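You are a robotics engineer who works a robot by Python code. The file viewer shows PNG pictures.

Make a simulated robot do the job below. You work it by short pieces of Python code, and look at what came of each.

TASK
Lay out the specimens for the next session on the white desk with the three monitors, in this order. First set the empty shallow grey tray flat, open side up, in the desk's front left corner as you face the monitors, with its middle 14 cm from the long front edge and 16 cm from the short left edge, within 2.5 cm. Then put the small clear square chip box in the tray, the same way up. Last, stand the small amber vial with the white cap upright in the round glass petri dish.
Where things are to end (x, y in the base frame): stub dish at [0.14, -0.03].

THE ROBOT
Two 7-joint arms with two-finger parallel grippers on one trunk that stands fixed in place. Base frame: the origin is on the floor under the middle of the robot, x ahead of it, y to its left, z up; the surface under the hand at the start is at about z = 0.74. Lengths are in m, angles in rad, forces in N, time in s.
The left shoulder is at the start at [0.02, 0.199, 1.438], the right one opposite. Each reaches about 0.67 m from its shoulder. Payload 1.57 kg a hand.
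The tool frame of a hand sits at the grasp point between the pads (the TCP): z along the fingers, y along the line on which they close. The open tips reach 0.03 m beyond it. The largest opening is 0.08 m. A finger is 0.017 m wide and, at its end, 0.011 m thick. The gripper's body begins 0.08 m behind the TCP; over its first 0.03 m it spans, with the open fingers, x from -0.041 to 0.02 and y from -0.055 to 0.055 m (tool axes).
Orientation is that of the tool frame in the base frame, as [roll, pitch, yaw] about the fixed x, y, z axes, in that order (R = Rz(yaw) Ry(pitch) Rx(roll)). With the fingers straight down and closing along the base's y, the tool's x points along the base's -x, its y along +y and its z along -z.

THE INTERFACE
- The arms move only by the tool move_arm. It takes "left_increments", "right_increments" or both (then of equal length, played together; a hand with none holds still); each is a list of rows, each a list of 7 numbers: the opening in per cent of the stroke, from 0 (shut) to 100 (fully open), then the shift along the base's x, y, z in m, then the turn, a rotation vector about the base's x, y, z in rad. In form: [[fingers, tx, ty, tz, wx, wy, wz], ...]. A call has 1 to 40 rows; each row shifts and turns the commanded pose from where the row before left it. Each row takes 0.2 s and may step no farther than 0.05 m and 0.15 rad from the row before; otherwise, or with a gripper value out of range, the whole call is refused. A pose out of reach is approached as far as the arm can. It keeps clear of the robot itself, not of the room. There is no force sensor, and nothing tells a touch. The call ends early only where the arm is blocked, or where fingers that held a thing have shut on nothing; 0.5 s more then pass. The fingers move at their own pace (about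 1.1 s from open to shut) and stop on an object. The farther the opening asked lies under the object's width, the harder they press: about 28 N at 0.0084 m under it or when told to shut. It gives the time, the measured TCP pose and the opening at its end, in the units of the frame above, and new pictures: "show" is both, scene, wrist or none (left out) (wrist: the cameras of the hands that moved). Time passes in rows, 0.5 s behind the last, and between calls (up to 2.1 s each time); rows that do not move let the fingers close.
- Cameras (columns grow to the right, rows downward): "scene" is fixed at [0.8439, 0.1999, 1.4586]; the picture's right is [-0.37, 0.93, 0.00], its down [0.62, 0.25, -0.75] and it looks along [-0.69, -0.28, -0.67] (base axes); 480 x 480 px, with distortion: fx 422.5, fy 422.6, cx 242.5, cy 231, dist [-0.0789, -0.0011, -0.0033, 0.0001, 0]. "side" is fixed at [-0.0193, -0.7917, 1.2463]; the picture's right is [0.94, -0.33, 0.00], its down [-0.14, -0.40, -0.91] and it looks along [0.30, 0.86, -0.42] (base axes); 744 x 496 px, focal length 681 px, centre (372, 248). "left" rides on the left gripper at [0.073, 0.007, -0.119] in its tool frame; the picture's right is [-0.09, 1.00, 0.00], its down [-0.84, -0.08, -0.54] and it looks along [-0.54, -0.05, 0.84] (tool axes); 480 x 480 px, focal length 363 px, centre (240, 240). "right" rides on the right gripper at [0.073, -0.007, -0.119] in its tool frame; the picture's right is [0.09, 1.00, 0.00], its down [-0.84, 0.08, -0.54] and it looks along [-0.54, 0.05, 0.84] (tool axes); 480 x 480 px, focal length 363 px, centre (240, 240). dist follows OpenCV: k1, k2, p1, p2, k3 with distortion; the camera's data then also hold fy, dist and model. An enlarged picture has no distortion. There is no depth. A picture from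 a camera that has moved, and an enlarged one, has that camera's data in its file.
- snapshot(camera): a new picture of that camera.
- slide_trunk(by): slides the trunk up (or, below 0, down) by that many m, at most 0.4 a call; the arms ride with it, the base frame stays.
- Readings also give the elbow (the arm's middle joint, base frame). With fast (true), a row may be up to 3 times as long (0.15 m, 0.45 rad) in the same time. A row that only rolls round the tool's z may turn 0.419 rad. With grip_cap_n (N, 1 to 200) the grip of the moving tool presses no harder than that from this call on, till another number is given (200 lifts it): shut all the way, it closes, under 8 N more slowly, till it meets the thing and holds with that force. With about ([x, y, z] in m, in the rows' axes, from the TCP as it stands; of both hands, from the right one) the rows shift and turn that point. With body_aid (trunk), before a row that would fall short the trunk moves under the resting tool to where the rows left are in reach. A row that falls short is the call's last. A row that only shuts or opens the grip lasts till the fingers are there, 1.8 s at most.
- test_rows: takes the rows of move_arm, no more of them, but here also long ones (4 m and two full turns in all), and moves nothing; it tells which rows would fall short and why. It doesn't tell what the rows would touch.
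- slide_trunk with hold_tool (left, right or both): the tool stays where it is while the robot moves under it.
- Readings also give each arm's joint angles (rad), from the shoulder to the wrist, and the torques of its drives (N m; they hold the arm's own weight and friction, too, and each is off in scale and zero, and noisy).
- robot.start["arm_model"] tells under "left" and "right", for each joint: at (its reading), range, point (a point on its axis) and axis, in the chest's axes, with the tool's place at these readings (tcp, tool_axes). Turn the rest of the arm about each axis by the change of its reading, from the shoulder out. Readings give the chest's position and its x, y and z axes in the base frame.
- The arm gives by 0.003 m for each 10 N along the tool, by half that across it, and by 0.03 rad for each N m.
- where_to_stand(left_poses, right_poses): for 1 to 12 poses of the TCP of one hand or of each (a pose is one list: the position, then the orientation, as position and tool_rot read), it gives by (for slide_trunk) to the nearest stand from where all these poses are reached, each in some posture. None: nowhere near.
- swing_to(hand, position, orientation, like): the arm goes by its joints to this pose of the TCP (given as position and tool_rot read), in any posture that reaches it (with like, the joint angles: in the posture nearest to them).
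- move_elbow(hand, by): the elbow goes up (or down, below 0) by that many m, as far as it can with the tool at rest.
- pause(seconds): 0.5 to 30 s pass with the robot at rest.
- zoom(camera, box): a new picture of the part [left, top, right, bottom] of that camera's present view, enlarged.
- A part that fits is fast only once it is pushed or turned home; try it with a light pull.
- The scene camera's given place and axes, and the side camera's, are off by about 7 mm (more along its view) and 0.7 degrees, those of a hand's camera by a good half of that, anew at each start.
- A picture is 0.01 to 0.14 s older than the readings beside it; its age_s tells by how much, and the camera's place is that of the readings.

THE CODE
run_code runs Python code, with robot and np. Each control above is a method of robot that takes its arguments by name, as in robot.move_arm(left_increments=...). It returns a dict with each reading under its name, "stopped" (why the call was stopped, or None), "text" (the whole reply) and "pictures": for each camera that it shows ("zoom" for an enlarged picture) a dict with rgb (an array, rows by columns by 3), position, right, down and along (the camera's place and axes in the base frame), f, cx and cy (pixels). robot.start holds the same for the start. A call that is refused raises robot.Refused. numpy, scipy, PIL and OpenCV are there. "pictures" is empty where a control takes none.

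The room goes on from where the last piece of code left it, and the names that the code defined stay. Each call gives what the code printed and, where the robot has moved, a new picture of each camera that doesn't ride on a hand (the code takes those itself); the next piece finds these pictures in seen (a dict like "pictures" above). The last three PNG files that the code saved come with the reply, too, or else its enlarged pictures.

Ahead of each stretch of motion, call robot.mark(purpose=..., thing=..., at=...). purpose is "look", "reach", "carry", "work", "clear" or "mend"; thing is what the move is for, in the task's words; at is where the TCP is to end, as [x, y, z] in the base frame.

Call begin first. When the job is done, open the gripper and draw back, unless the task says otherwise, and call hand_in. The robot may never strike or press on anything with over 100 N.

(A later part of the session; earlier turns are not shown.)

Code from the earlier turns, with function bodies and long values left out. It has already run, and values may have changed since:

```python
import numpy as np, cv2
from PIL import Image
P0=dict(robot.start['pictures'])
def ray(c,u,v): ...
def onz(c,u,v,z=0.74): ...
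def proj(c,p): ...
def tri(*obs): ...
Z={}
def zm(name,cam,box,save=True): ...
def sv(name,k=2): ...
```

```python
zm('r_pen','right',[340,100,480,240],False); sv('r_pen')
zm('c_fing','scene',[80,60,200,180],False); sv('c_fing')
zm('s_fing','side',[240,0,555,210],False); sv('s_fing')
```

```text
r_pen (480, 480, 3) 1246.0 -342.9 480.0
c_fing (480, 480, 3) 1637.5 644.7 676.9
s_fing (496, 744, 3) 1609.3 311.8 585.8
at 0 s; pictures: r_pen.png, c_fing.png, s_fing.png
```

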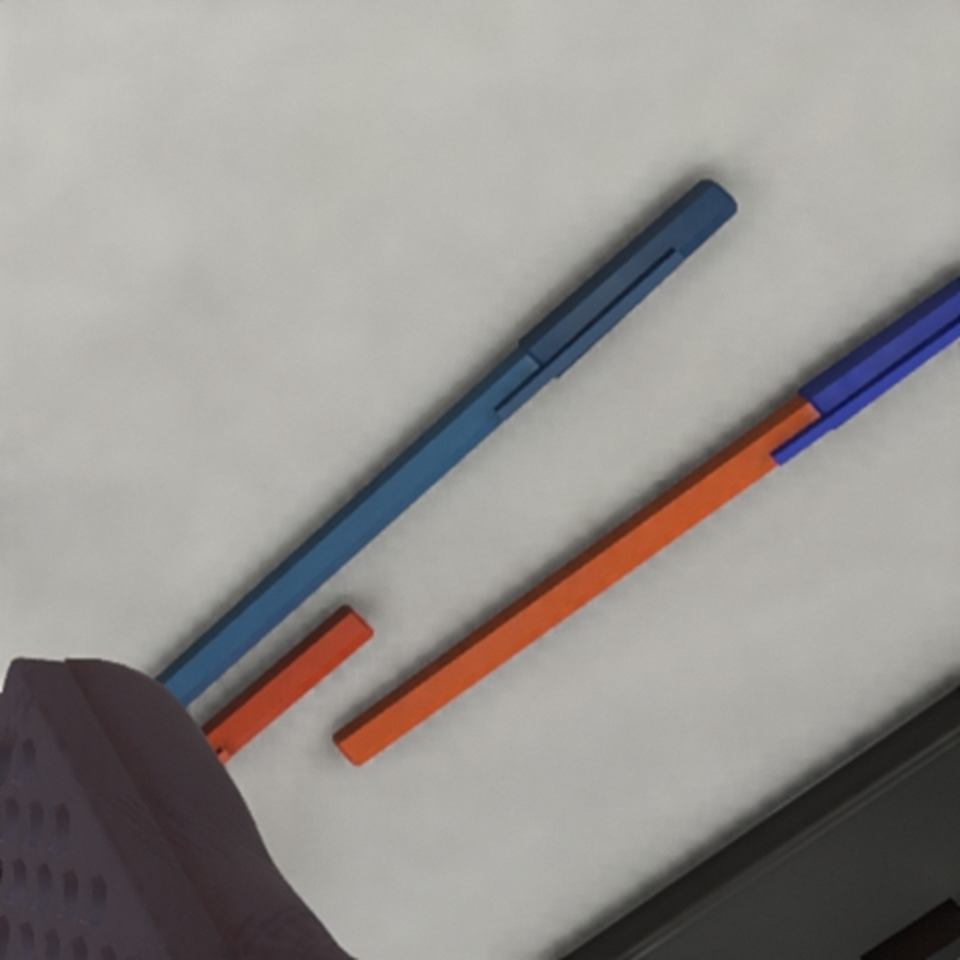

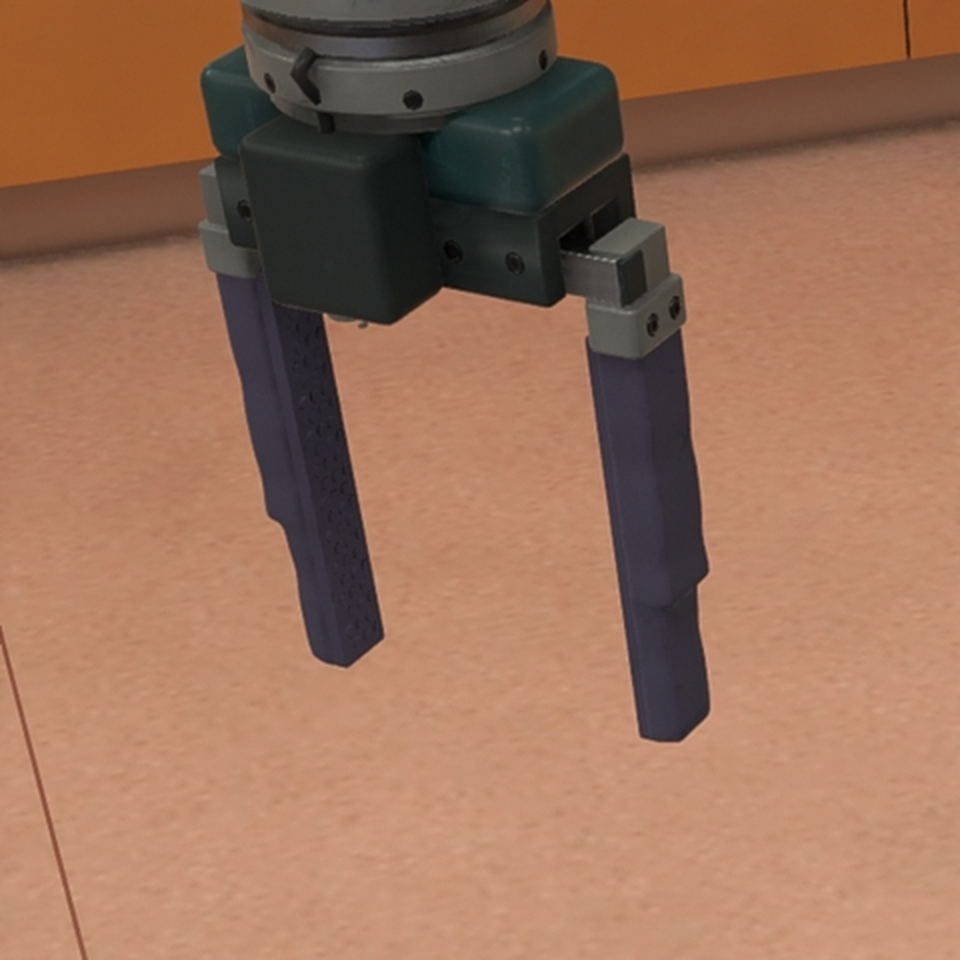

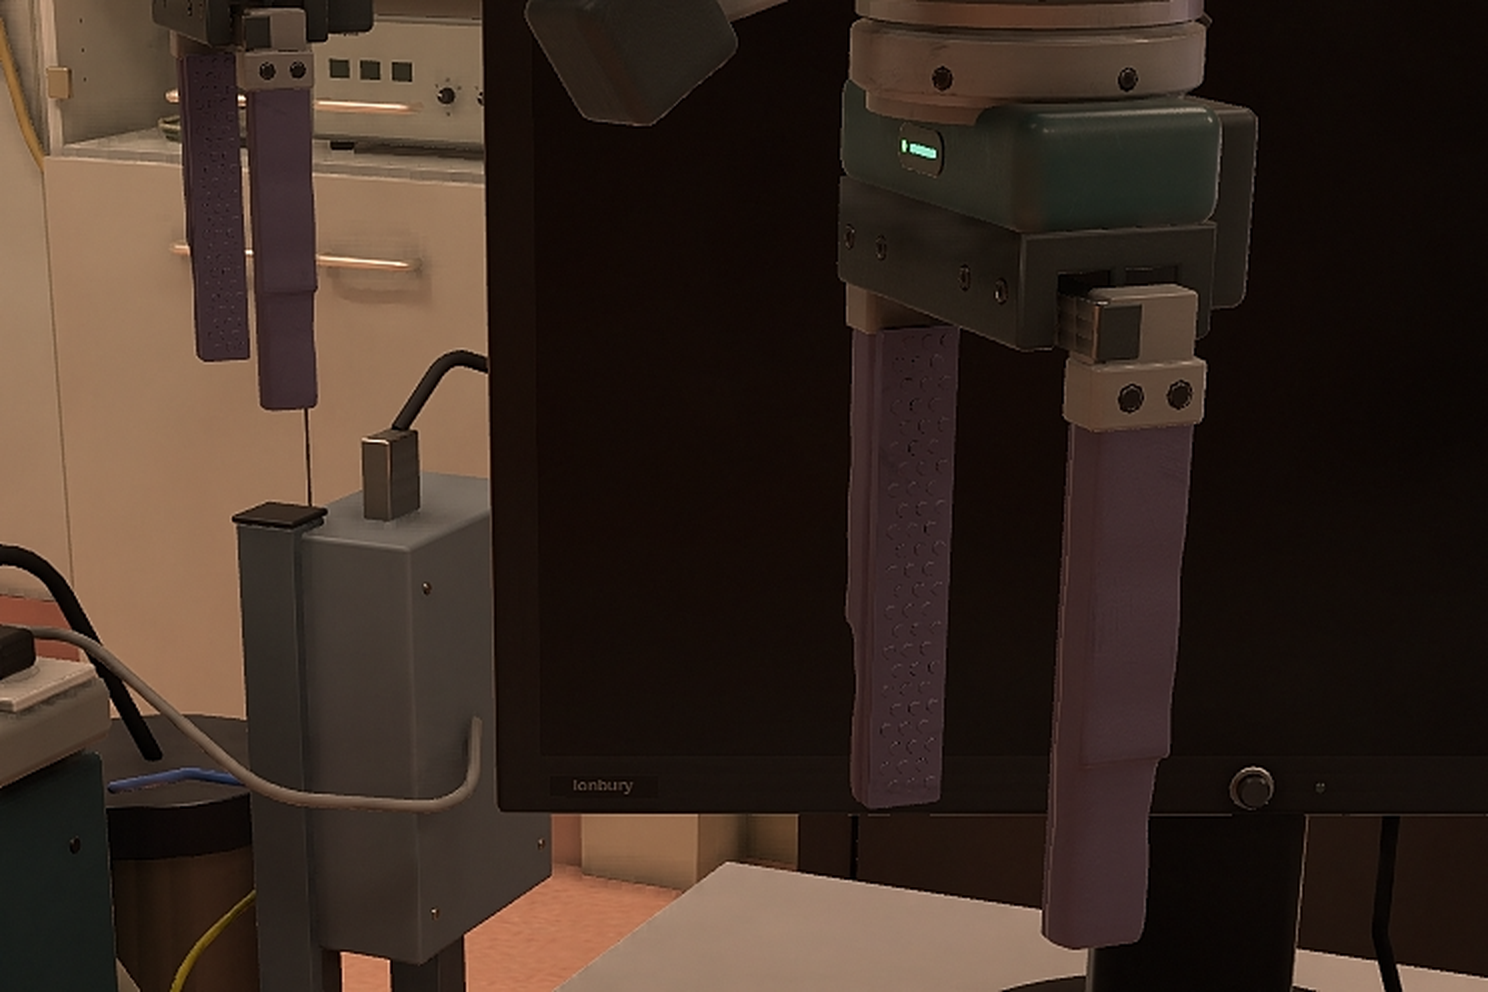

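```python
from scipy.optimize import least_squares
from scipy.spatial.transform import Rotation as Rot
CAMOF={'r':'right','l':'left','c':'scene','s':'side'}
Z['l_full']=P0['left'];Z['r_full']=P0['right'];Z['s_full']=P0['side'];Z['c_full']=P0['scene']
SC={n:2 for n in Z}; SC.update(s_tray=1,s_box=1,s_dish=1,s_full=1,c_full=1)
OBS={
'padA':[('r_dish',582,547),('c_tray',737,359),('s_dish',355,156)],
'padB':[('r_dish',832,671),('c_tray',893,481),('s_dish',331,33)],
'padC':[('r_dish',684,897),('c_tray',710,623),('s_dish',533,33)],
'padD':[('r_dish',449,792),('c_tray',553,491),('s_dish',575,157)],
'cap':[('r_tray',746,769),('c_tray',409,709),('s_tray',344,47)],
'ch1':[('s_box',329,245),('l_box',492,120),('c_box',559,748)],
'ch2':[('s_box',348,255),('l_box',446,163),('c_box',530,750)],
'ch3':[('s_box',370,227),('l_box',581,238),('c_box',572,787)],
'ch4':[('s_box',388,236),('l_box',535,278),('c_box',543,789)],
'corner':[('c_box',320,153),('s_corner',127,749)],
'oclip':[('l_pen',335,447),('c_pen',656,378),('s_pen',331,460),('r_pen',777,461)],
'bclip':[('l_pen',141,450),('c_pen',486,312),('s_pen',404,570),('r_pen',499,415)],
'bclip2':[('l_pen',165,331),('c_pen',594,254),('s_pen',243,550),('r_pen',680,254)],
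'oend':[('l_pen',240,670),('c_pen',374,519),('s_pen',695,548),('r_pen',346,752)],
'rend':[('l_pen',182,585),('c_pen',395,434),('s_pen',592,584),('r_pen',360,618)],
'kC':[('l_pen',897,490),('s_pen',195,148)],
'kCtrl':[('c_pen',597,829),('s_pen',785,264)],
'farcorner':[('l_full',931,537),('s_fing',729,863)],
'f1':[('c_fing',346,667)],'f2':[('c_fing',384,638)],'f3':[('c_fing',641,738),('s_fing',940,802)],'f4':[('s_fing',868,808)],
'g1':[('s_fing',201,361)],'g2':[('s_fing',249,358)],
}
tr=np.array(robot.start['right_position']);tl=np.array(robot.start['left_position'])
KNOWN={'f1':tr+[.0085,-.04,-.03],'f2':tr+[-.0085,-.04,-.03],'f3':tr+[.0085,.04,-.03],'f4':tr+[-.0085,.04,-.03],'g1':tl+[-.0085,.04,-.03],'g2':tl+[.0085,.04,-.03]}
COR={k:np.zeros(6) for k in 'rlcs'}
def corr(c,x):
    M=np.array([c['right'],c['down'],c['along']]).T
    M2=M@Rot.from_rotvec(x[3:]).as_matrix()
    d=dict(c); d['position']=np.array(c['position'])+M@x[:3]; d['right'],d['down'],d['along']=M2.T
    return d
def C(n): return corr(Z[n],COR[n[0]])
def BA(verbose=True):
    names=list(OBS)
    p0=[KNOWN[n] if n in KNOWN else tri(*[(C(z),u/SC[z],v/SC[z]) for z,u,v in OBS[n]])[0] for n in names]
    def res(x,show=False):
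        r=[];cs={k:x[6*i:6*i+6] for i,k in enumerate('rlcs')}
        for k in cs:
            s=np.array([.004,.004,.007,.007,.007,.007])*(0.55 if k in 'rl' else 1)
            r+=list(cs[k]/s)
        cc={}
        for i,n in enumerate(names):
            p=x[24+3*i:27+3*i];e=[]
            for z,u,v in OBS[n]:
                if z not in cc: cc[z]=corr(Z[z],cs[z[0]])
                d=(proj(cc[z],p)-np.array([u,v])/SC[z]); r+=list(d/1.0); e.append(d.round(1))
            if n in KNOWN: r+=list((p-KNOWN[n])/.001)
            if show: print(n,p,*e)
        return np.array(r)
    s=least_squares(res,np.r_[np.concatenate([COR[k] for k in 'rlcs']),np.ravel(p0)],x_scale=0.01)
    if verbose: res(s.x,True)
    for i,k in enumerate('rlcs'): COR[k]=s.x[6*i:6*i+6]; print(k,COR[k])
    return {n:s.x[24+3*i:27+3*i] for i,n in enumerate(names)}
PT=BA()
```

```text
padA [ 0.3207 -0.1829  0.7509] [-0.6  0.3] [0.6 0.1] [-0.2 -0. ]
padB [ 0.3469 -0.1118  0.7511] [ 0.2 -0.1] [ 0.2 -0.3] [0.3 0.1]
padC [ 0.4174 -0.1377  0.7518] [ 0.7 -0. ] [-0.3 -0.3] [0.2 0.2]
padD [ 0.3918 -0.2087  0.7512] [-0.9  0.2] [0.5 0.3] [-0.2 -0.2]
cap [ 0.4976 -0.1815  0.7905] [ 0.7 -0.2] [-0.3 -0.4] [0.4 0.2]
ch1 [0.1477 0.1148 0.752 ] [0.1 0.1] [0.1 0. ] [-0.  -0.4]
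ch2 [0.151  0.1085 0.7518] [0.  0.1] [0.1 0. ] [-0.  -0.2]
ch3 [0.1592 0.1207 0.7519] [-0.2 -0. ] [0.2 0.1] [-0.4 -0.1]
ch4 [0.1623 0.1146 0.7519] [-0.   0.1] [0.1 0.1] [-0.1 -0.4]
corner [-0.0696 -0.0099  0.7386] [-0.2  0.3] [-0.2 -0.2]
oclip [0.3289 0.037  0.7516] [-0.6 -0.7] [0.1 0.5] [-0.  0.] [0.1 0.4]
bclip [ 0.3253 -0.0163  0.7511] [-0.8  0.3] [0.3 0.6] [-0.1  0.5] [0.4 0.1]
bclip2 [0.2935 0.0044 0.7515] [0.2 0.5] [-0.1  0. ] [-0.1 -0.1] [-0.1 -0.3]
oend [ 0.3982 -0.0193  0.7452] [-0.  -0.4] [-0.4  0.7] [-1.1 -0.8] [-0.7  0.3]
rend [ 0.3695 -0.0255  0.7445] [ 0.2 -0.1] [0.2 0.1] [ 0.6 -0.7] [-0.3 -0.7]
kC [0.3507 0.1893 0.7646] [ 0.  -0.4] [ 0.4 -0.2]
kCtrl [0.4701 0.0736 0.7641] [ 0.2 -0.1] [0.2 0.1]
farcorner [0.532  0.5909 0.7404] [ 0. -0.] [ 0. -0.]
f1 [ 0.2665 -0.2751  1.0398] [0.3 0.1]
f2 [ 0.25   -0.2753  1.0392] [ 0.4 -0.2]
f3 [ 0.2661 -0.1937  1.039 ] [-0.6 -0.1] [-0.2 -0.1]
f4 [ 0.2492 -0.1945  1.0397] [0.1 0.1]
g1 [0.2217 0.3091 1.0469] [0.  0.3]
g2 [0.2385 0.3091 1.0469] [0.1 0.3]
r [-0.0022 -0.0007  0.0014  0.0015 -0.0026 -0.004 ]
l [ 0.0007 -0.0021  0.005   0.0012 -0.0025  0.0052]
c [ 0.0023 -0.0001  0.0127 -0.0031  0.0026 -0.0092]
s [-0.0015 -0.0052  0.0008  0.0091  0.0081 -0.0018]
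at 0 s; pictures: none, as the robot has not moved
```

```python
def Q(z,u,v,h=0.74): return onz(C(z),u/SC[z],v/SC[z],h)
def T(*o): return tri(*[(C(z),u/SC[z],v/SC[z]) for z,u,v in o])
co=Q('s_corner',127,749); print('corner',co,Q('c_box',320,153))
fr=[Q('s_corner',845,990),Q('c_tray',0,254),Q('c_tray',958,6),Q('r_dish',0,174),Q('r_dish',175,0),Q('r_full',0,450),Q('s_dish',0,412)]
le=[Q('s_corner',1133,0),Q('c_box',868,810),Q('l_full',347,0),Q('l_full',931,537)]
for p in fr+le: d=p-PT['corner']; print(p,np.degrees(np.arctan2(d[1],d[0])))
# tray inner rim corners
for o in [[('s_tray',357,234),('c_tray',324,621),('r_tray',482,528)],[('s_tray',524,316),('c_tray',94,624),('r_tray',227,602)],[('s_tray',214,354),('c_tray',373,366),('r_tray',312,148)],[('s_tray',388,447),('c_tray',172,372)]]:
    print('tray',T(*o))
print('box base')
for o in [[('s_box',288,255),('c_box',578,726),('l_box',478,4)],[('s_box',372,297),('c_box',449,733),('l_box',272,192)],[('s_box',469,251),('c_box',476,828),('l_box',484,462)],[('s_box',386,210),('c_box',606,821),('l_box',692,291)]]: print(T(*o))
print('box top')
for o in [[('s_box',283,207),('c_box',583,686),('l_box',428,2)],[('s_box',368,249),('c_box',454,695),('l_box',218,198)],[('s_box',466,204),('c_box',482,789),('l_box',447,482)],[('s_box',383,164),('c_box',613,781),('l_box',653,299)]]: print(T(*o))
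print('box bottom',T(('s_box',470,288),('c_box',471,856)),T(('c_box',601,848),('l_box',719,286)))
print('pad bottom',T(('s_dish',573,181),('c_tray',557,510),('r_dish',447,779)),T(('s_dish',355,181),('r_dish',579,537)))
```

```text
corner [-0.0693 -0.0124  0.74  ] [-0.068  -0.0093  0.74  ]
[ 0.0833 -0.1652  0.74  ] -45.4509242170551
[ 0.3682 -0.45    0.74  ] -45.15180218296295
[ 0.1225 -0.2008  0.74  ] -44.82762699228876
[ 0.2498 -0.3296  0.74  ] -45.03735868026007
[ 0.2107 -0.2902  0.74  ] -45.00135105365251
[ 0.4793 -0.5619  0.74  ] -45.16836530101085
[ 0.1681 -0.2499  0.74  ] -45.27844634706354
[0.3108 0.3737 0.74  ] 45.23626950136898
[0.1278 0.1874 0.74  ] 44.99054261740007
[0.146  0.2088 0.74  ] 45.40864475683556
[0.5325 0.5913 0.74  ] 44.960498805097686
tray (array([ 0.4619, -0.2467,  0.7516]), [0.0004, 0.0013, 0.001])
tray (array([ 0.4894, -0.3081,  0.752 ]), [0.0009, 0.0007, 0.0009])
tray (array([ 0.3702, -0.2902,  0.7526]), [0.0007, 0.001, 0.0006])
tray (array([ 0.398 , -0.3504,  0.7527]), [0.0002, 0.0002])
box base
(array([0.1376, 0.1166, 0.7503]), [0.0004, 0.0006, 0.0004])
(array([0.152 , 0.0887, 0.7506]), [0.0004, 0.0003, 0.0003])
(array([0.1794, 0.1029, 0.7506]), [0.0003, 0.0003, 0.0004])
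(array([0.1653, 0.1308, 0.7503]), [0.0001, 0.0002, 0.0002])
box top
(array([0.1373, 0.1162, 0.7637]), [0.0001, 0.0003, 0.0002])
(array([0.152 , 0.0885, 0.7637]), [0.0001, 0.0002, 0.0002])
(array([0.1796, 0.1031, 0.7637]), [0.0002, 0.0002, 0.0003])
(array([0.1652, 0.1306, 0.7635]), [0.0002, 0.0002, 0.0001])
box bottom (array([0.1794, 0.103 , 0.7404]), [0.0002, 0.0002]) (array([0.1652, 0.1309, 0.7409]), [0.0002, 0.0002])
pad bottom (array([ 0.392 , -0.2089,  0.7416]), [0.0004, 0.0003, 0.0005]) (array([ 0.3217, -0.1823,  0.7397]), [0.0002, 0.0002])
at 0 s; pictures: none, as the robot has not moved
```

```python
def rrect(cx,cy,a,L,W,r,z,n=6):
    pts=[]
    for sx,sy,t0 in((1,1,0),(-1,1,90),(-1,-1,180),(1,-1,270)):
        for t in np.radians(np.linspace(t0,t0+90,n)):
            pts.append([sx*(L/2-r)+r*np.cos(t),sy*(W/2-r)+r*np.sin(t)])
    pts=np.array(pts)@np.array([[np.cos(a),np.sin(a)],[-np.sin(a),np.cos(a)]])+[cx,cy]
    return np.c_[pts,np.full(len(pts),z)]
def circ(cx,cy,r,z): t=np.linspace(0,2*np.pi,48,endpoint=False); return np.c_[cx+r*np.cos(t),cy+r*np.sin(t),np.full(48,z)]
def ov(z,curves,k=2,name=None):
    im=cv2.resize(Z[z]['rgb'],None,fx=k,fy=k,interpolation=cv2.INTER_CUBIC); c=C(z)
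    cols=[(255,0,0),(0,0,255),(0,200,0),(255,0,255),(255,200,0)]
    for i,cu in enumerate(curves):
        p=np.array([proj(c,q)*k-.5 for q in cu]); cv2.polylines(im,[np.round(p*16).astype(np.int32)],True,cols[i%5],1,cv2.LINE_AA,4)
    Image.fromarray(im).save((name or z)+'.png')
def zz(n,box,save=True):
    zm(n,CAMOF[n[0]],box,False); SC[n]=2
    if save: sv(n)
zz('s_t2',[535,390,661,474],False); zz('c_t2',[55,260,135,340],False); zz('r_t2',[140,163,235,258],False)
cur=[rrect(.4299,-.2989,np.radians(25),.11,.075,.008,.752),rrect(.4299,-.2989,np.radians(25),.11,.075,.008,.74)]
for z in('s_t2','c_t2','r_t2'): ov(z,cur)
```

```text
s_t2 (496, 744, 3) 4023.4 -962.5 -838.5
c_t2 (480, 480, 3) 2415.8 1098.2 -163.9
r_t2 (480, 480, 3) 1836.2 505.3 389.1
at 0 s; pictures: s_t2.png, c_t2.png, r_t2.png
```

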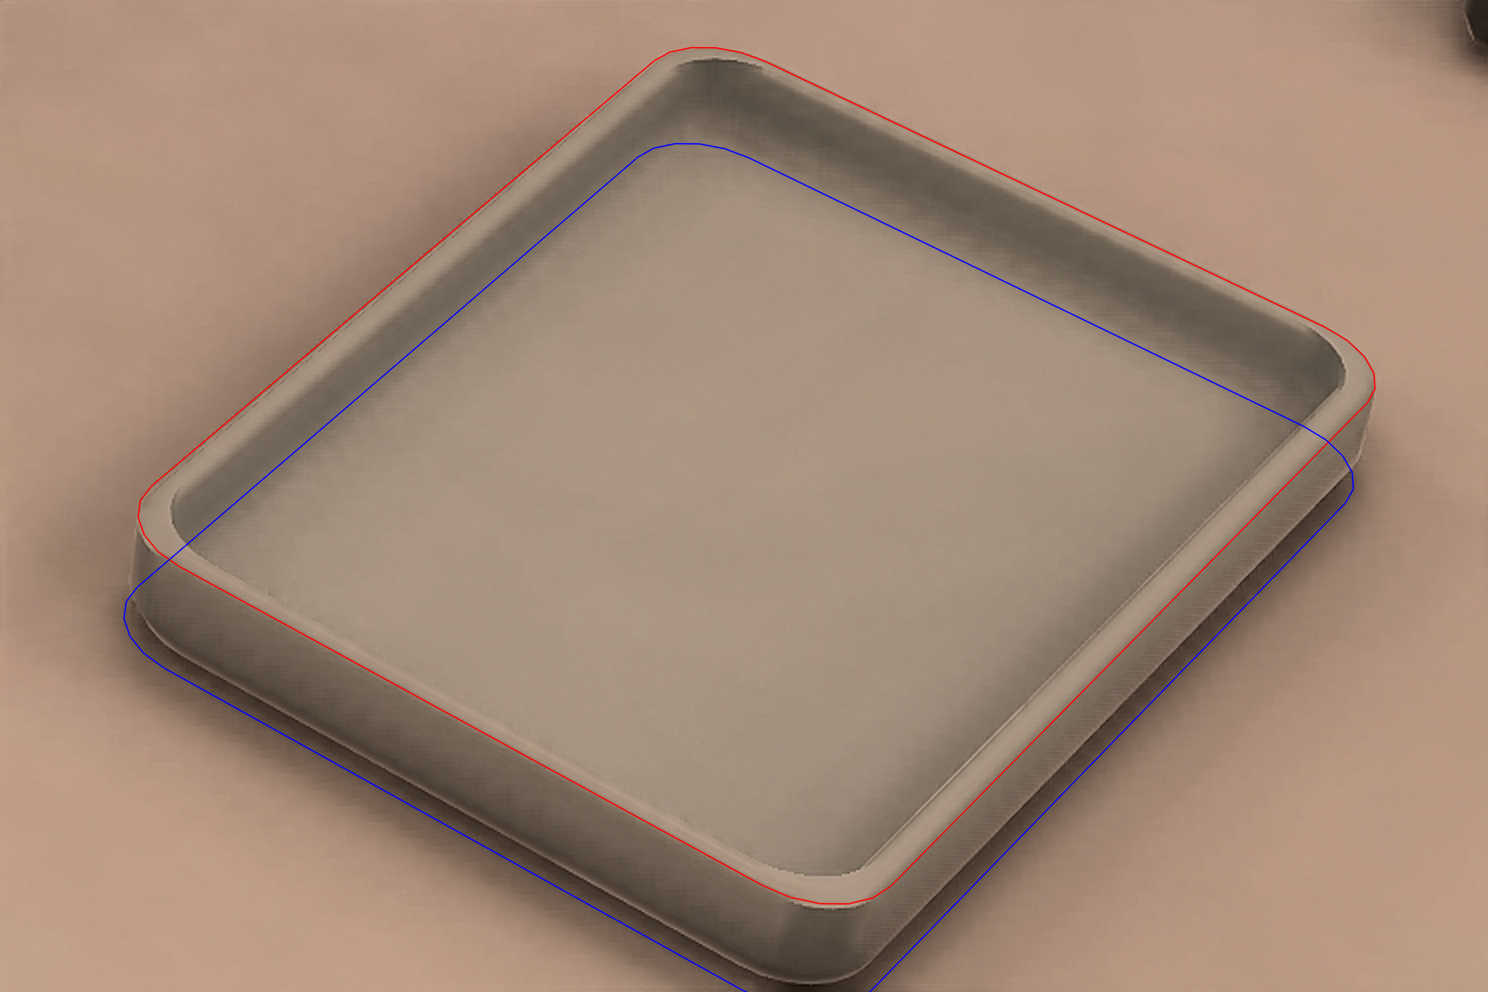

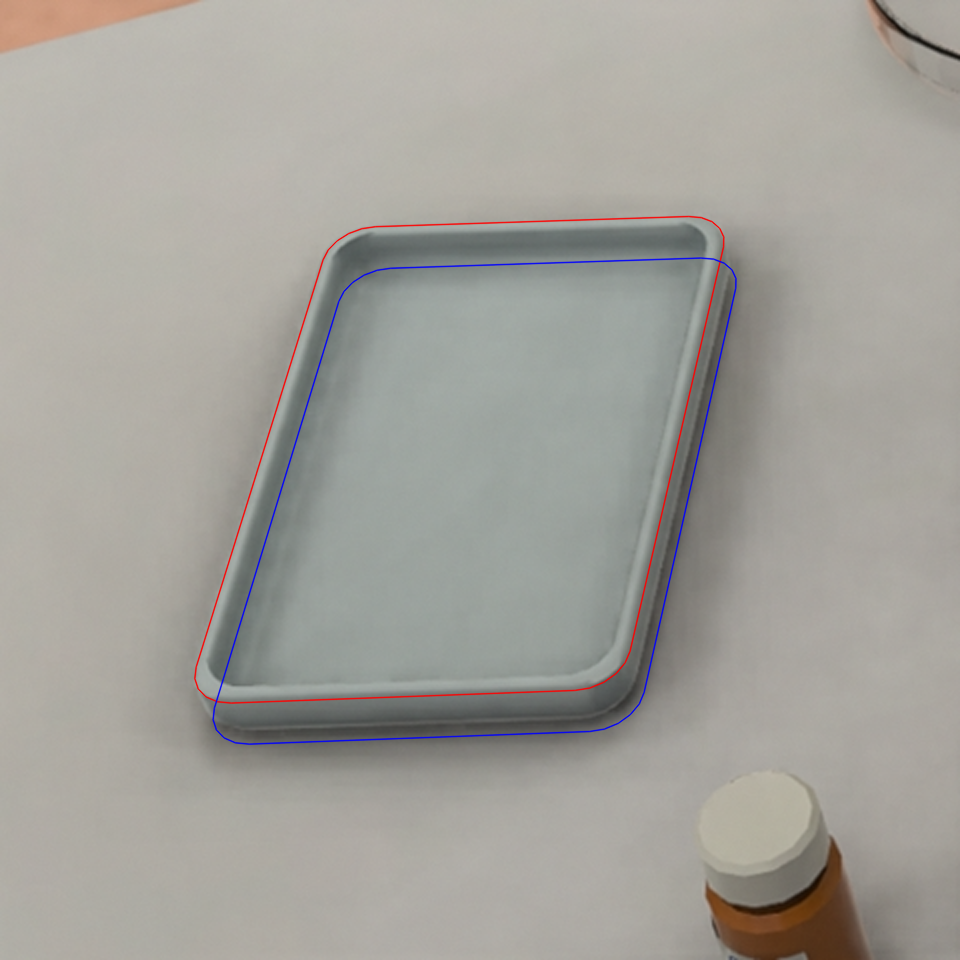

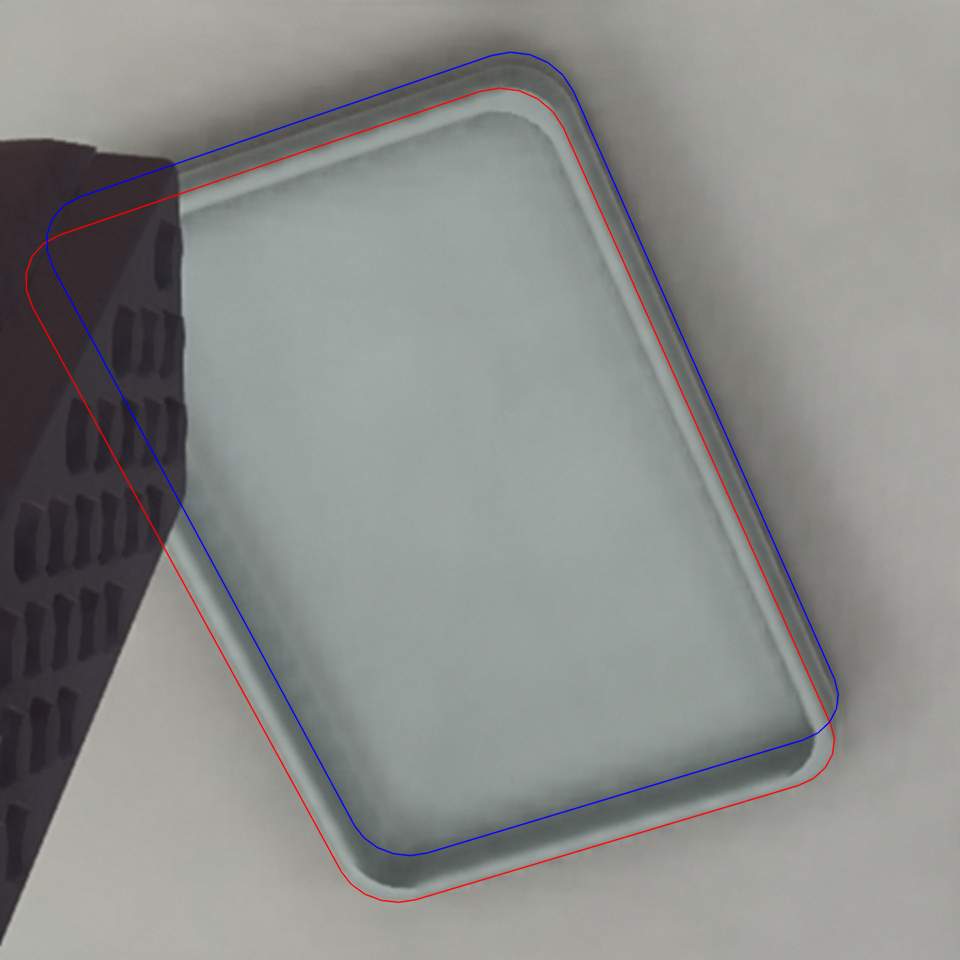

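```python
# dish rim fit
pts=[('s_dish',u,v) for u,v in[(320,250),(191,345),(480,362),(350,442),(240,272),(420,276),(250,420),(440,420)]]+[('r_dish',u,v) for u,v in[(250,98),(68,280),(437,300),(255,489)]]+[('c_tray',u,v) for u,v in[(610,97),(466,205),(720,172),(572,272)]]
def f(x): return [np.linalg.norm(Q(z,u,v,x[3])[:2]-x[:2])-x[2] for z,u,v in pts]
s=least_squares(f,[.26,-.28,.045,.755]); DISH=s.x; print('dish',DISH,s.fun)
VI=PT['cap']
zz('s_v',[530,305,650,385],False); ov('s_v',[circ(VI[0],VI[1],.0095,.7905),circ(VI[0],VI[1],.011,.74),circ(VI[0],VI[1],.011,.774),circ(VI[0],VI[1],.0095,.781)])
for z in (1.1,1.2,1.25,1.3): print(z,proj(C('c_full'),[0,0,z]))
print('monitor lower left',T(('s_fing',499,811),('l_full',552,425)))
zz('c_body',[220,0,380,160])
R0=np.diag([-1.,1,-1])
def RR(yaw,tilt=0): return Rot.from_euler('z',yaw,degrees=True).as_matrix()@Rot.from_euler('y',-tilt,degrees=True).as_matrix()@R0
def pose(p,R): return list(map(float,p))+list(map(float,Rot.from_matrix(R).as_euler('xyz')))
print(RR(0,30)[:,2])
for n,p in dict(tray=pose([.43,-.299,.772],RR(25)),trayup=pose([.43,-.299,.84],RR(25)),tgt=pose([.1425,-.0265,.772],RR(45)),v20=pose([.49,-.1815,.78],RR(0,20)),v30=pose([.49,-.1815,.78],RR(0,30)),d20=pose([.26,-.27,.785],RR(0,20)),d30=pose([.26,-.27,.785],RR(0,30)),boxr=pose([.1585,.11,.772],RR(27))).items():
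    print(n,robot.where_to_stand(right_poses=[p])['text'])
for y in(27,-63):
    print(y,robot.where_to_stand(left_poses=[pose([.1585,.11,.772],RR(y)),pose([.1425,-.0265,.776],RR(y+18))])['text'])
```

```text
dish [ 0.2699 -0.2693  0.0436  0.7537] [ 0.0006  0.0005  0.0005 -0.0004 -0.0014  0.0005  0.0012 -0.0002 -0.0008
 -0.0011  0.0001 -0.0002  0.0004  0.0004  0.0003 -0.0004]
s_v (496, 744, 3) 4224.5 -979.6 -353.4
1.1 [303.5886  82.8966]
1.2 [308.6514  32.8886]
1.25 [311.4012   5.1853]
1.3 [314.2972 -24.4698]
monitor lower left (array([0.3245, 0.2949, 0.8815]), [0.0027, 0.0027])
c_body (480, 480, 3) 1218.3 68.8 684.8
[ 0.5    0.    -0.866]
tray by: -0.4
trayup by: -0.4
tgt by: -0.2
v20 by: -0.4
v30 by: -0.4
d20 by: -0.2
d30 by: -0.2
boxr by: None
27 by: -0.2
-63 by: -0.2
at 0 s; pictures: scene, side, s_v.png, c_body.png
```

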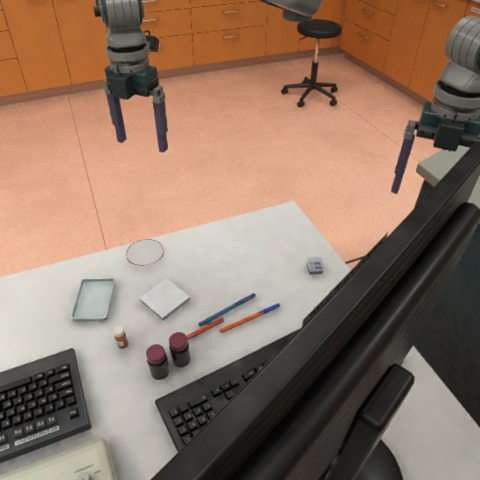

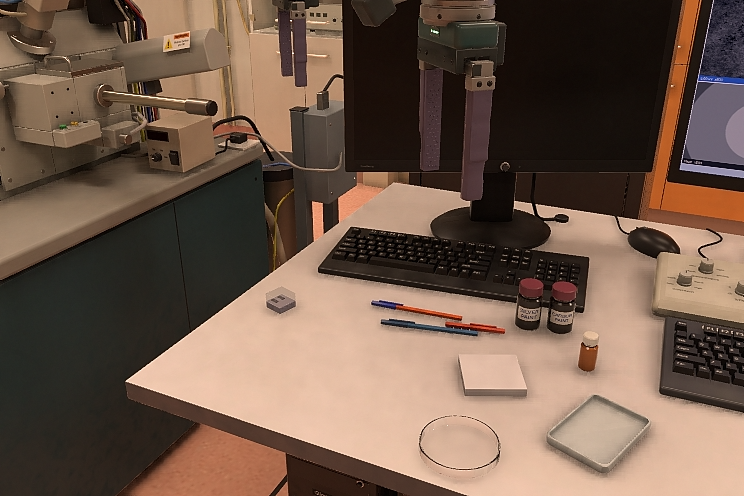

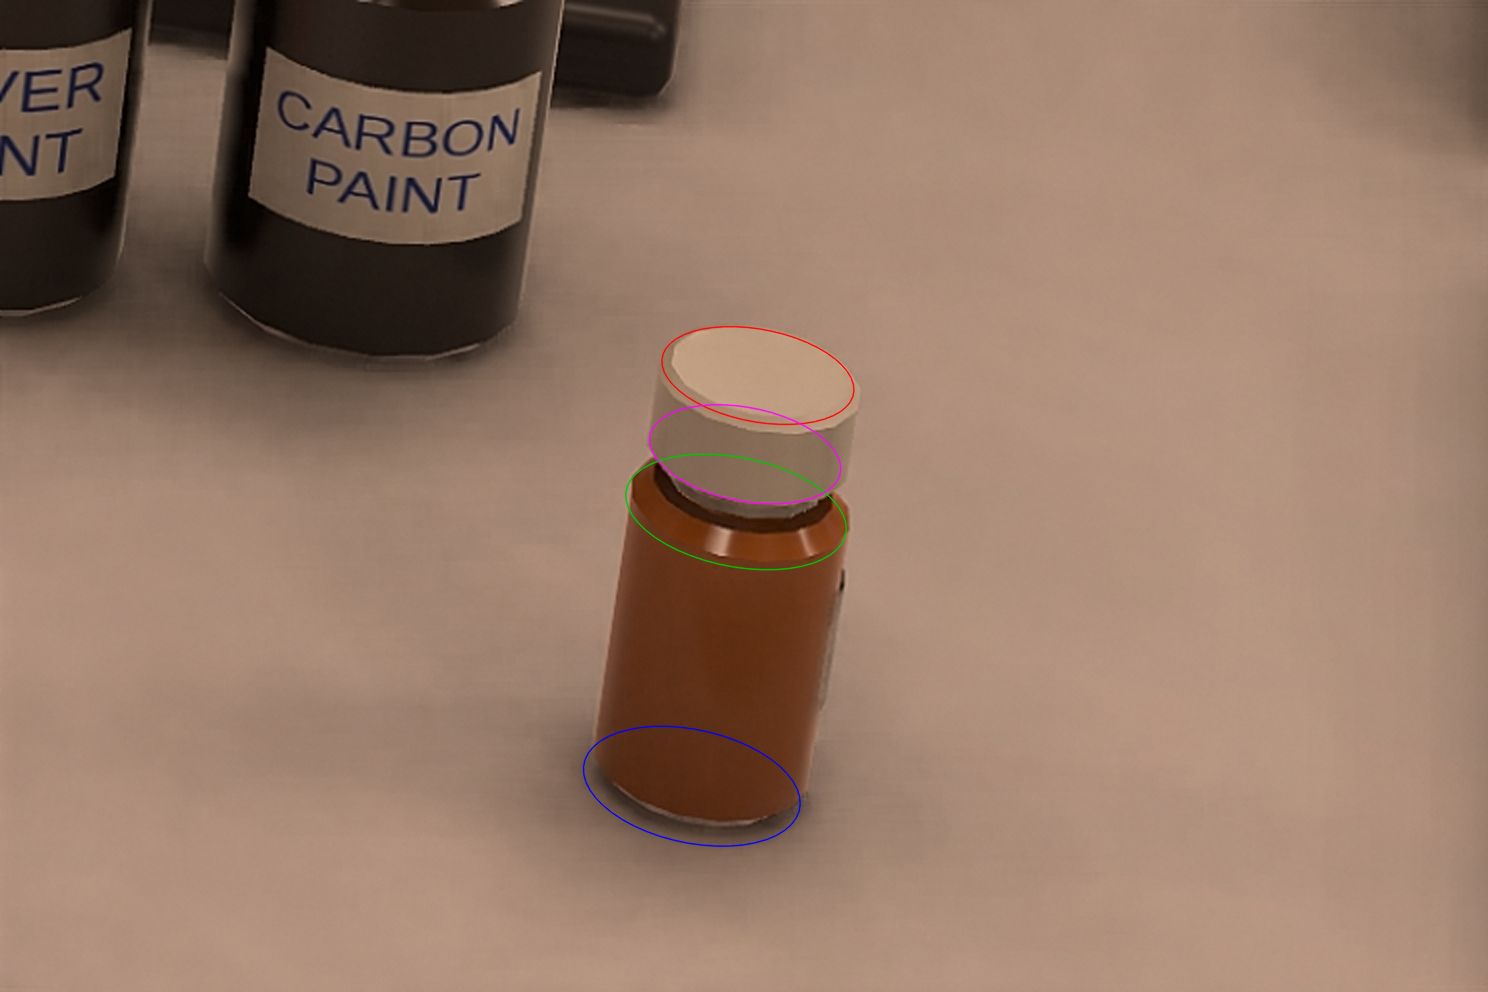

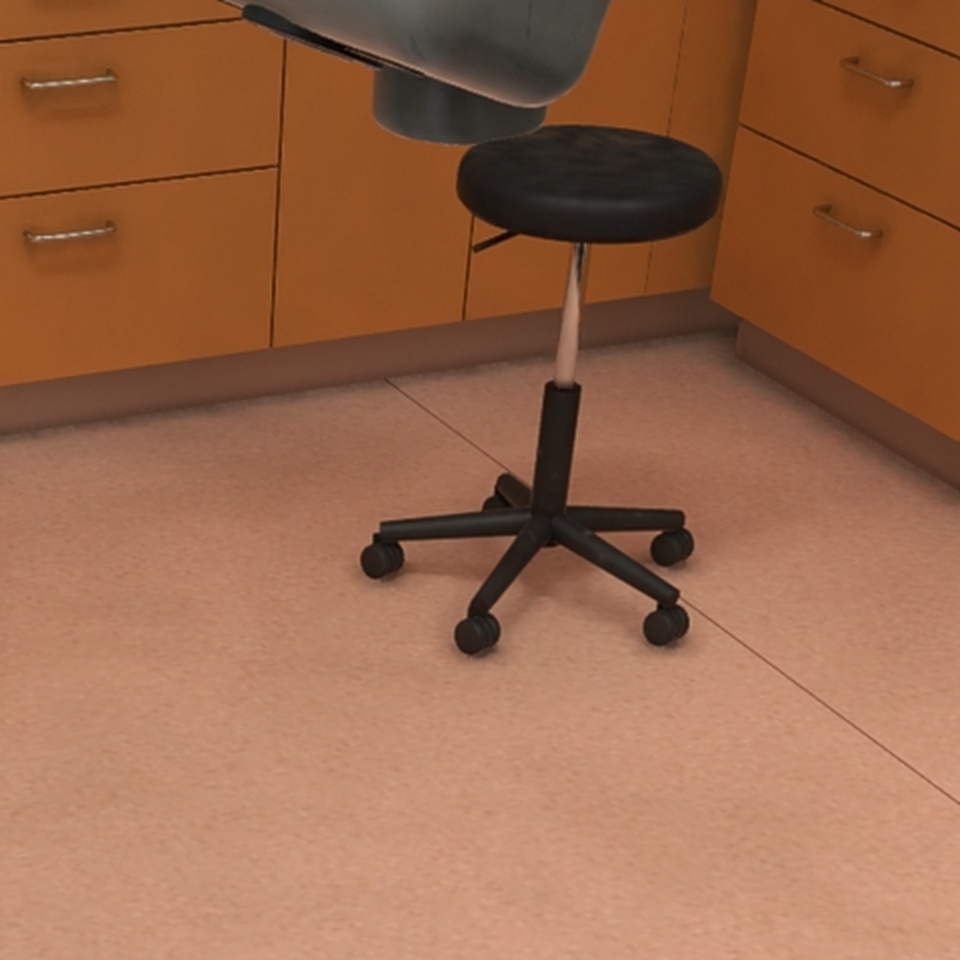

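```python
ST=robot.start
def cur(h,st=None):
    st=st or ST
    return np.array(st[h+'_position']),Rot.from_euler('xyz',st[h+'_tool_rot']).as_matrix()
def longrows(h,wps,dz=0,g=100):
    p,R=cur(h);rows=[]
    for q,S in wps:
        q=np.array(q,float)+[0,0,dz]
        rows.append([g]+list(map(float,q-p))+list(map(float,Rot.from_matrix(S@R.T).as_rotvec())));p,R=q,S
    return rows
def test(h,wps,dz=0):
    r=robot.test_rows(**{h+'_increments':longrows(h,wps,dz)}); return r
for dz in(.2,.25,.3,.35):
  for tilt,yaw in((0,45),(15,45),(15,90)):
    r=test('right',[([.43,-.299,.80],RR(25,tilt)),([.43,-.299,.772],RR(25,tilt)),([.41,-.28,.83],RR(25,tilt)),([.1425,-.0265,.82],RR(yaw,tilt)),([.1425,-.0265,.772],RR(yaw,tilt))],dz)
    print(dz,tilt,yaw,r['text'])
print(r.keys())
```

```text
0.2 0 45 right hand would fall short: row 1, 2, 3, 4 (row 1: the arm is stretched; short by 0.018 m and 0.035 rad; another posture of the arm reaches the last pose; with body_aid the robot looks for a place from which the rows are in reach)
0.2 15 45 every row is in reach
0.2 15 90 every row is in reach
0.25 0 45 right hand would fall short: row 2, 4, 5 (row 2: the arm is stretched; short by 0.01 m and 0.0 rad; the last pose is in reach with the trunk moved by 0.05 m; with body_aid the robot looks for a place from which the rows are in reach)
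0.25 15 45 right hand would fall short: row 4, 5 (row 4: the arm would meet the robot's body; short by 0.07 m and 0.052 rad; another posture of the arm reaches the last pose; with body_aid the robot looks for a place from which the rows are in reach)
0.25 15 90 right hand would fall short: row 4 (row 4: the arm would meet the robot's body; short by 0.028 m and 0.087 rad; another posture of the arm reaches the last pose; with body_aid the robot looks for a place from which the rows are in reach)
0.3 0 45 right hand would fall short: row 4, 5 (row 4: the arm would meet the robot's body; short by 0.064 m and 0.052 rad; the last pose is in reach with the trunk moved by 0.1 m; with body_aid the robot looks for a place from which the rows are in reach)
0.3 15 45 right hand would fall short: row 4, 5 (row 4: the arm would meet the robot's body; short by 0.078 m and 0.07 rad; the last pose is in reach with the trunk moved by 0.05 m; with body_aid the robot looks for a place from which the rows are in reach)
0.3 15 90 right hand would fall short: row 4, 5 (row 4: the arm would meet the robot's body; short by 0.042 m and 0.14 rad; the last pose is in reach with the trunk moved by 0.05 m; with body_aid the robot looks for a place from which the rows are in reach)
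0.35 0 45 right hand would fall short: row 4, 5 (row 4: the arm would meet the robot's body; short by 0.073 m and 0.052 rad; the last pose is in reach with the trunk moved by 0.15 m; with body_aid the robot looks for a place from which the rows are in reach)
0.35 15 45 right hand would fall short: row 4, 5 (row 4: joint 4 at its end (1 is at the shoulder); short by 0.133 m and 0.122 rad; the last pose is in reach with the trunk moved by 0.1 m; with body_aid the robot looks for a place from which the rows are in reach)
0.35 15 90 right hand would fall short: row 4, 5 (row 4: joint 4 at its end (1 is at the shoulder); short by 0.09 m and 0.279 rad; the last pose is in reach with the trunk moved by 0.1 m; with body_aid the robot looks for a place from which the rows are in reach)
dict_keys(['stopped', 'text', 'right hand would fall short', 'pictures'])
at 0 s; pictures: scene, side
```

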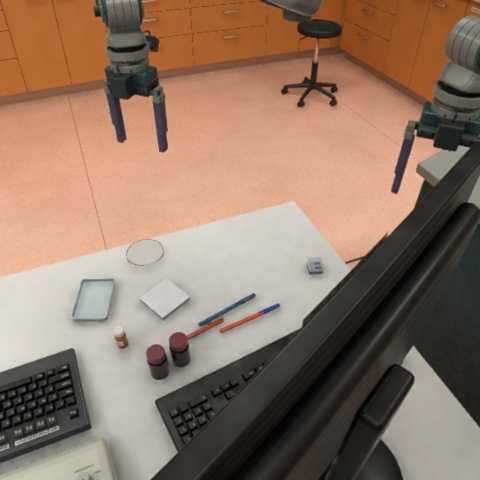

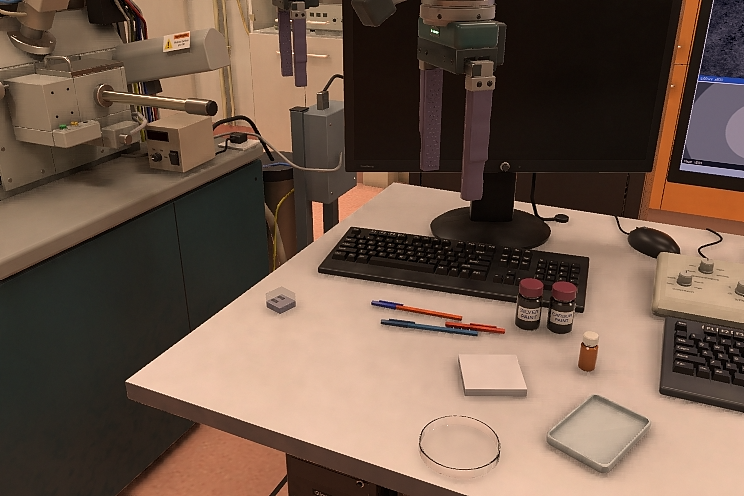

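```python
AM=robot.start['arm_model']
def fk(h,q):
    m=AM[h];Tm=np.eye(4);pts=[]
    for i in range(7):
        p=np.array(m['point'][i]);a=np.array(m['axis'][i]);a/=np.linalg.norm(a)
        pts.append(Tm[:3,:3]@p+Tm[:3,3])
        Rj=Rot.from_rotvec(a*(q[i]-m['at'][i])).as_matrix();J=np.eye(4);J[:3,:3]=Rj;J[:3,3]=p-Rj@p;Tm=Tm@J
    return np.array(pts),Tm[:3,:3]@m['tcp']+Tm[:3,3],Tm[:3,:3]@np.array(m['tool_axes']).T
for e in(.035,.2,.3,.5,.7,.9,1.2):
    q=list(AM['right']['at']);q[3]=e;pt=fk('right',q)[0];print(e,np.linalg.norm(pt[5]-pt[1]))
def tip(p,R,d=.03): return (np.array(p,float)-d*R[:,2],R)
for dz in(.2,.22):
  for tilt,yaw in((10,45),(15,45),(20,45),(15,70),(20,90)):
    r=test('right',[tip([.43,-.299,.78],RR(25,tilt)),tip([.43,-.299,.744],RR(25,tilt)),tip([.42,-.29,.79],RR(25,tilt)),tip([.1425,-.0265,.775],RR(yaw,tilt)),tip([.1425,-.0265,.744],RR(yaw,tilt))],dz)
    print('tray',dz,tilt,yaw,r['text'][:130])
  for tilt,yaw,y2 in((0,27,45),(0,-63,-45),(0,-63,-63),(10,-63,-45),(15,-63,-63)):
    r=test('left',[tip([.1585,.11,.79],RR(yaw,tilt)),tip([.1585,.11,.744],RR(yaw,tilt)),tip([.1585,.11,.78],RR(yaw,tilt)),tip([.1425,-.0265,.78],RR(y2,tilt)),tip([.1425,-.0265,.747],RR(y2,tilt)),tip([.1425,-.0265,.79],RR(y2,tilt))],dz)
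    print('box',dz,tilt,yaw,y2,r['text'][:130])
  for tilt,yaw,y2 in((30,0,-15),(40,0,-15),(45,0,-15)):
    r=test('right',[tip([.47,-.1815,.81],RR(yaw,tilt),.018),tip([.4976,-.1815,.765],RR(yaw,tilt),.018),tip([.49,-.1815,.81],RR(yaw,tilt),.018),tip([.27,-.27,.81],RR(y2,tilt),.018),tip([.27,-.27,.767],RR(y2,tilt),.018)],dz)
    print('vial',dz,tilt,yaw,y2,r['text'][:130])
```

```text
0.035 0.4608503330915935
0.2 0.46293553664133735
0.3 0.4626691136200341
0.5 0.4586759926998703
0.7 0.45010740431539775
0.9 0.43704940095057065
1.2 0.4093438145541199
tray 0.2 10 45 right hand would fall short: row 2 (row 2: the arm is stretched; short by 0.006 m and 0.0 rad; another posture of the arm reaches 
tray 0.2 15 45 every row is in reach
tray 0.2 20 45 every row is in reach
tray 0.2 15 70 every row is in reach
tray 0.2 20 90 every row is in reach
box 0.2 0 27 45 left hand would fall short: row 6 (row 6: the arm would meet the robot's body; short by 0.009 m and 0.0 rad; the last pose is in r
box 0.2 0 -63 -45 left hand would fall short: row 6 (row 6: the arm would meet the robot's body; short by 0.009 m and 0.0 rad; the last pose is in r
box 0.2 0 -63 -63 left hand would fall short: row 6 (row 6: the arm would meet the robot's body; short by 0.009 m and 0.0 rad; the last pose is in r
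box 0.2 10 -63 -45 left hand would fall short: row 4, 6 (row 4: the arm would meet the robot's body; short by 0.026 m and 0.052 rad; the last pose is
box 0.2 15 -63 -63 left hand would fall short: row 6 (row 6: the arm would meet the robot's body; short by 0.008 m and 0.0 rad; the last pose is in r
vial 0.2 30 0 -15 every row is in reach
vial 0.2 40 0 -15 every row is in reach
vial 0.2 45 0 -15 every row is in reach
tray 0.22 10 45 every row is in reach
tray 0.22 15 45 every row is in reach
tray 0.22 20 45 every row is in reach
tray 0.22 15 70 every row is in reach
tray 0.22 20 90 every row is in reach
box 0.22 0 27 45 left hand would fall short: row 4, 6 (row 4: the arm would meet the robot's body; short by 0.078 m and 0.175 rad; the last pose is
box 0.22 0 -63 -45 left hand would fall short: row 4, 5, 6 (row 4: the arm would meet the robot's body; short by 0.079 m and 0.175 rad; the last pose
box 0.22 0 -63 -63 left hand would fall short: row 4, 5, 6 (row 4: the arm would meet the robot's body; short by 0.079 m and 0.0 rad; the last pose i
box 0.22 10 -63 -45 left hand would fall short: row 4, 5, 6 (row 4: the arm would meet the robot's body; short by 0.049 m and 0.105 rad; the last pose
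box 0.22 15 -63 -63 left hand would fall short: row 4, 6 (row 4: the arm would meet the robot's body; short by 0.024 m and 0.0 rad; the last pose is i
vial 0.22 30 0 -15 every row is in reach
vial 0.22 40 0 -15 every row is in reach
vial 0.22 45 0 -15 every row is in reach
at 0 s; pictures: scene, side
```

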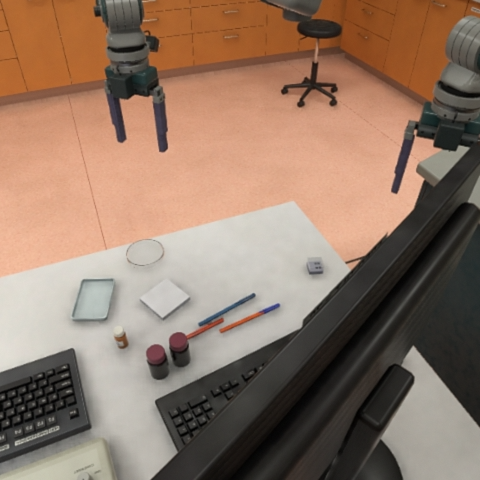

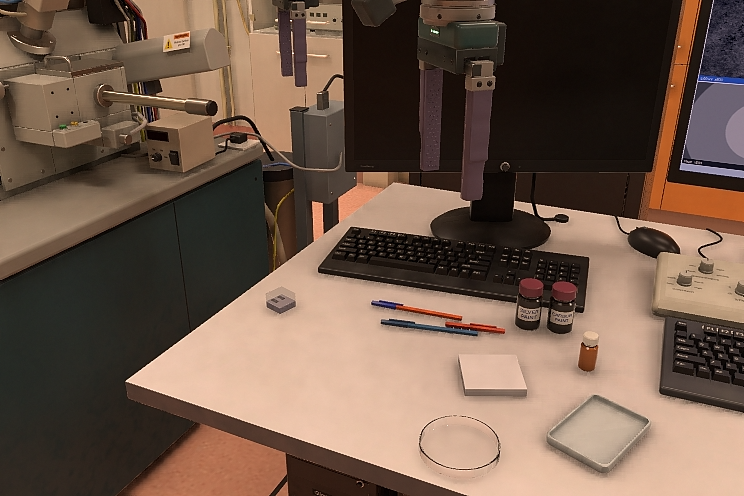

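```python
zz('s_sem',[0,20,390,280]); zz('c_sem',[380,100,480,200])
o,d=ray(C('s_full'),215,107)
for t in np.arange(1.1,1.6,.05): p=o+d*t; print(p,proj(C('c_full'),p),proj(C('l_full'),p))
```

```text
s_sem (496, 744, 3) 1299.9 709.7 435.0
c_sem (480, 480, 3) 1899.1 -623.3 612.5
[0.1068 0.278  1.0124] [426.8043 175.2779] [ 230.009  -176.3889]
[0.1125 0.3265 1.0016] [451.5353 187.7665] [ 366.004 -159.53 ]
[0.1183 0.3749 0.9908] [476.504  200.4856] [ 483.2603 -144.994 ]
[0.124  0.4234 0.9799] [501.6353 213.4082] [ 585.4014 -132.3318]
[0.1298 0.4719 0.9691] [526.8411 226.5023] [ 675.173  -121.2031]
[0.1355 0.5203 0.9583] [552.018  239.7292] [ 754.6937 -111.3451]
[0.1413 0.5688 0.9474] [577.0447 253.0431] [ 825.6245 -102.552 ]
[0.147  0.6173 0.9366] [601.7797 266.3895] [889.2859 -94.66  ]
[0.1528 0.6658 0.9258] [626.0578 279.7038] [946.741  -87.5375]
[0.1585 0.7142 0.9149] [649.6863 292.91  ] [998.8551 -81.077 ]
at 0 s; pictures: s_sem.png, c_sem.png
```

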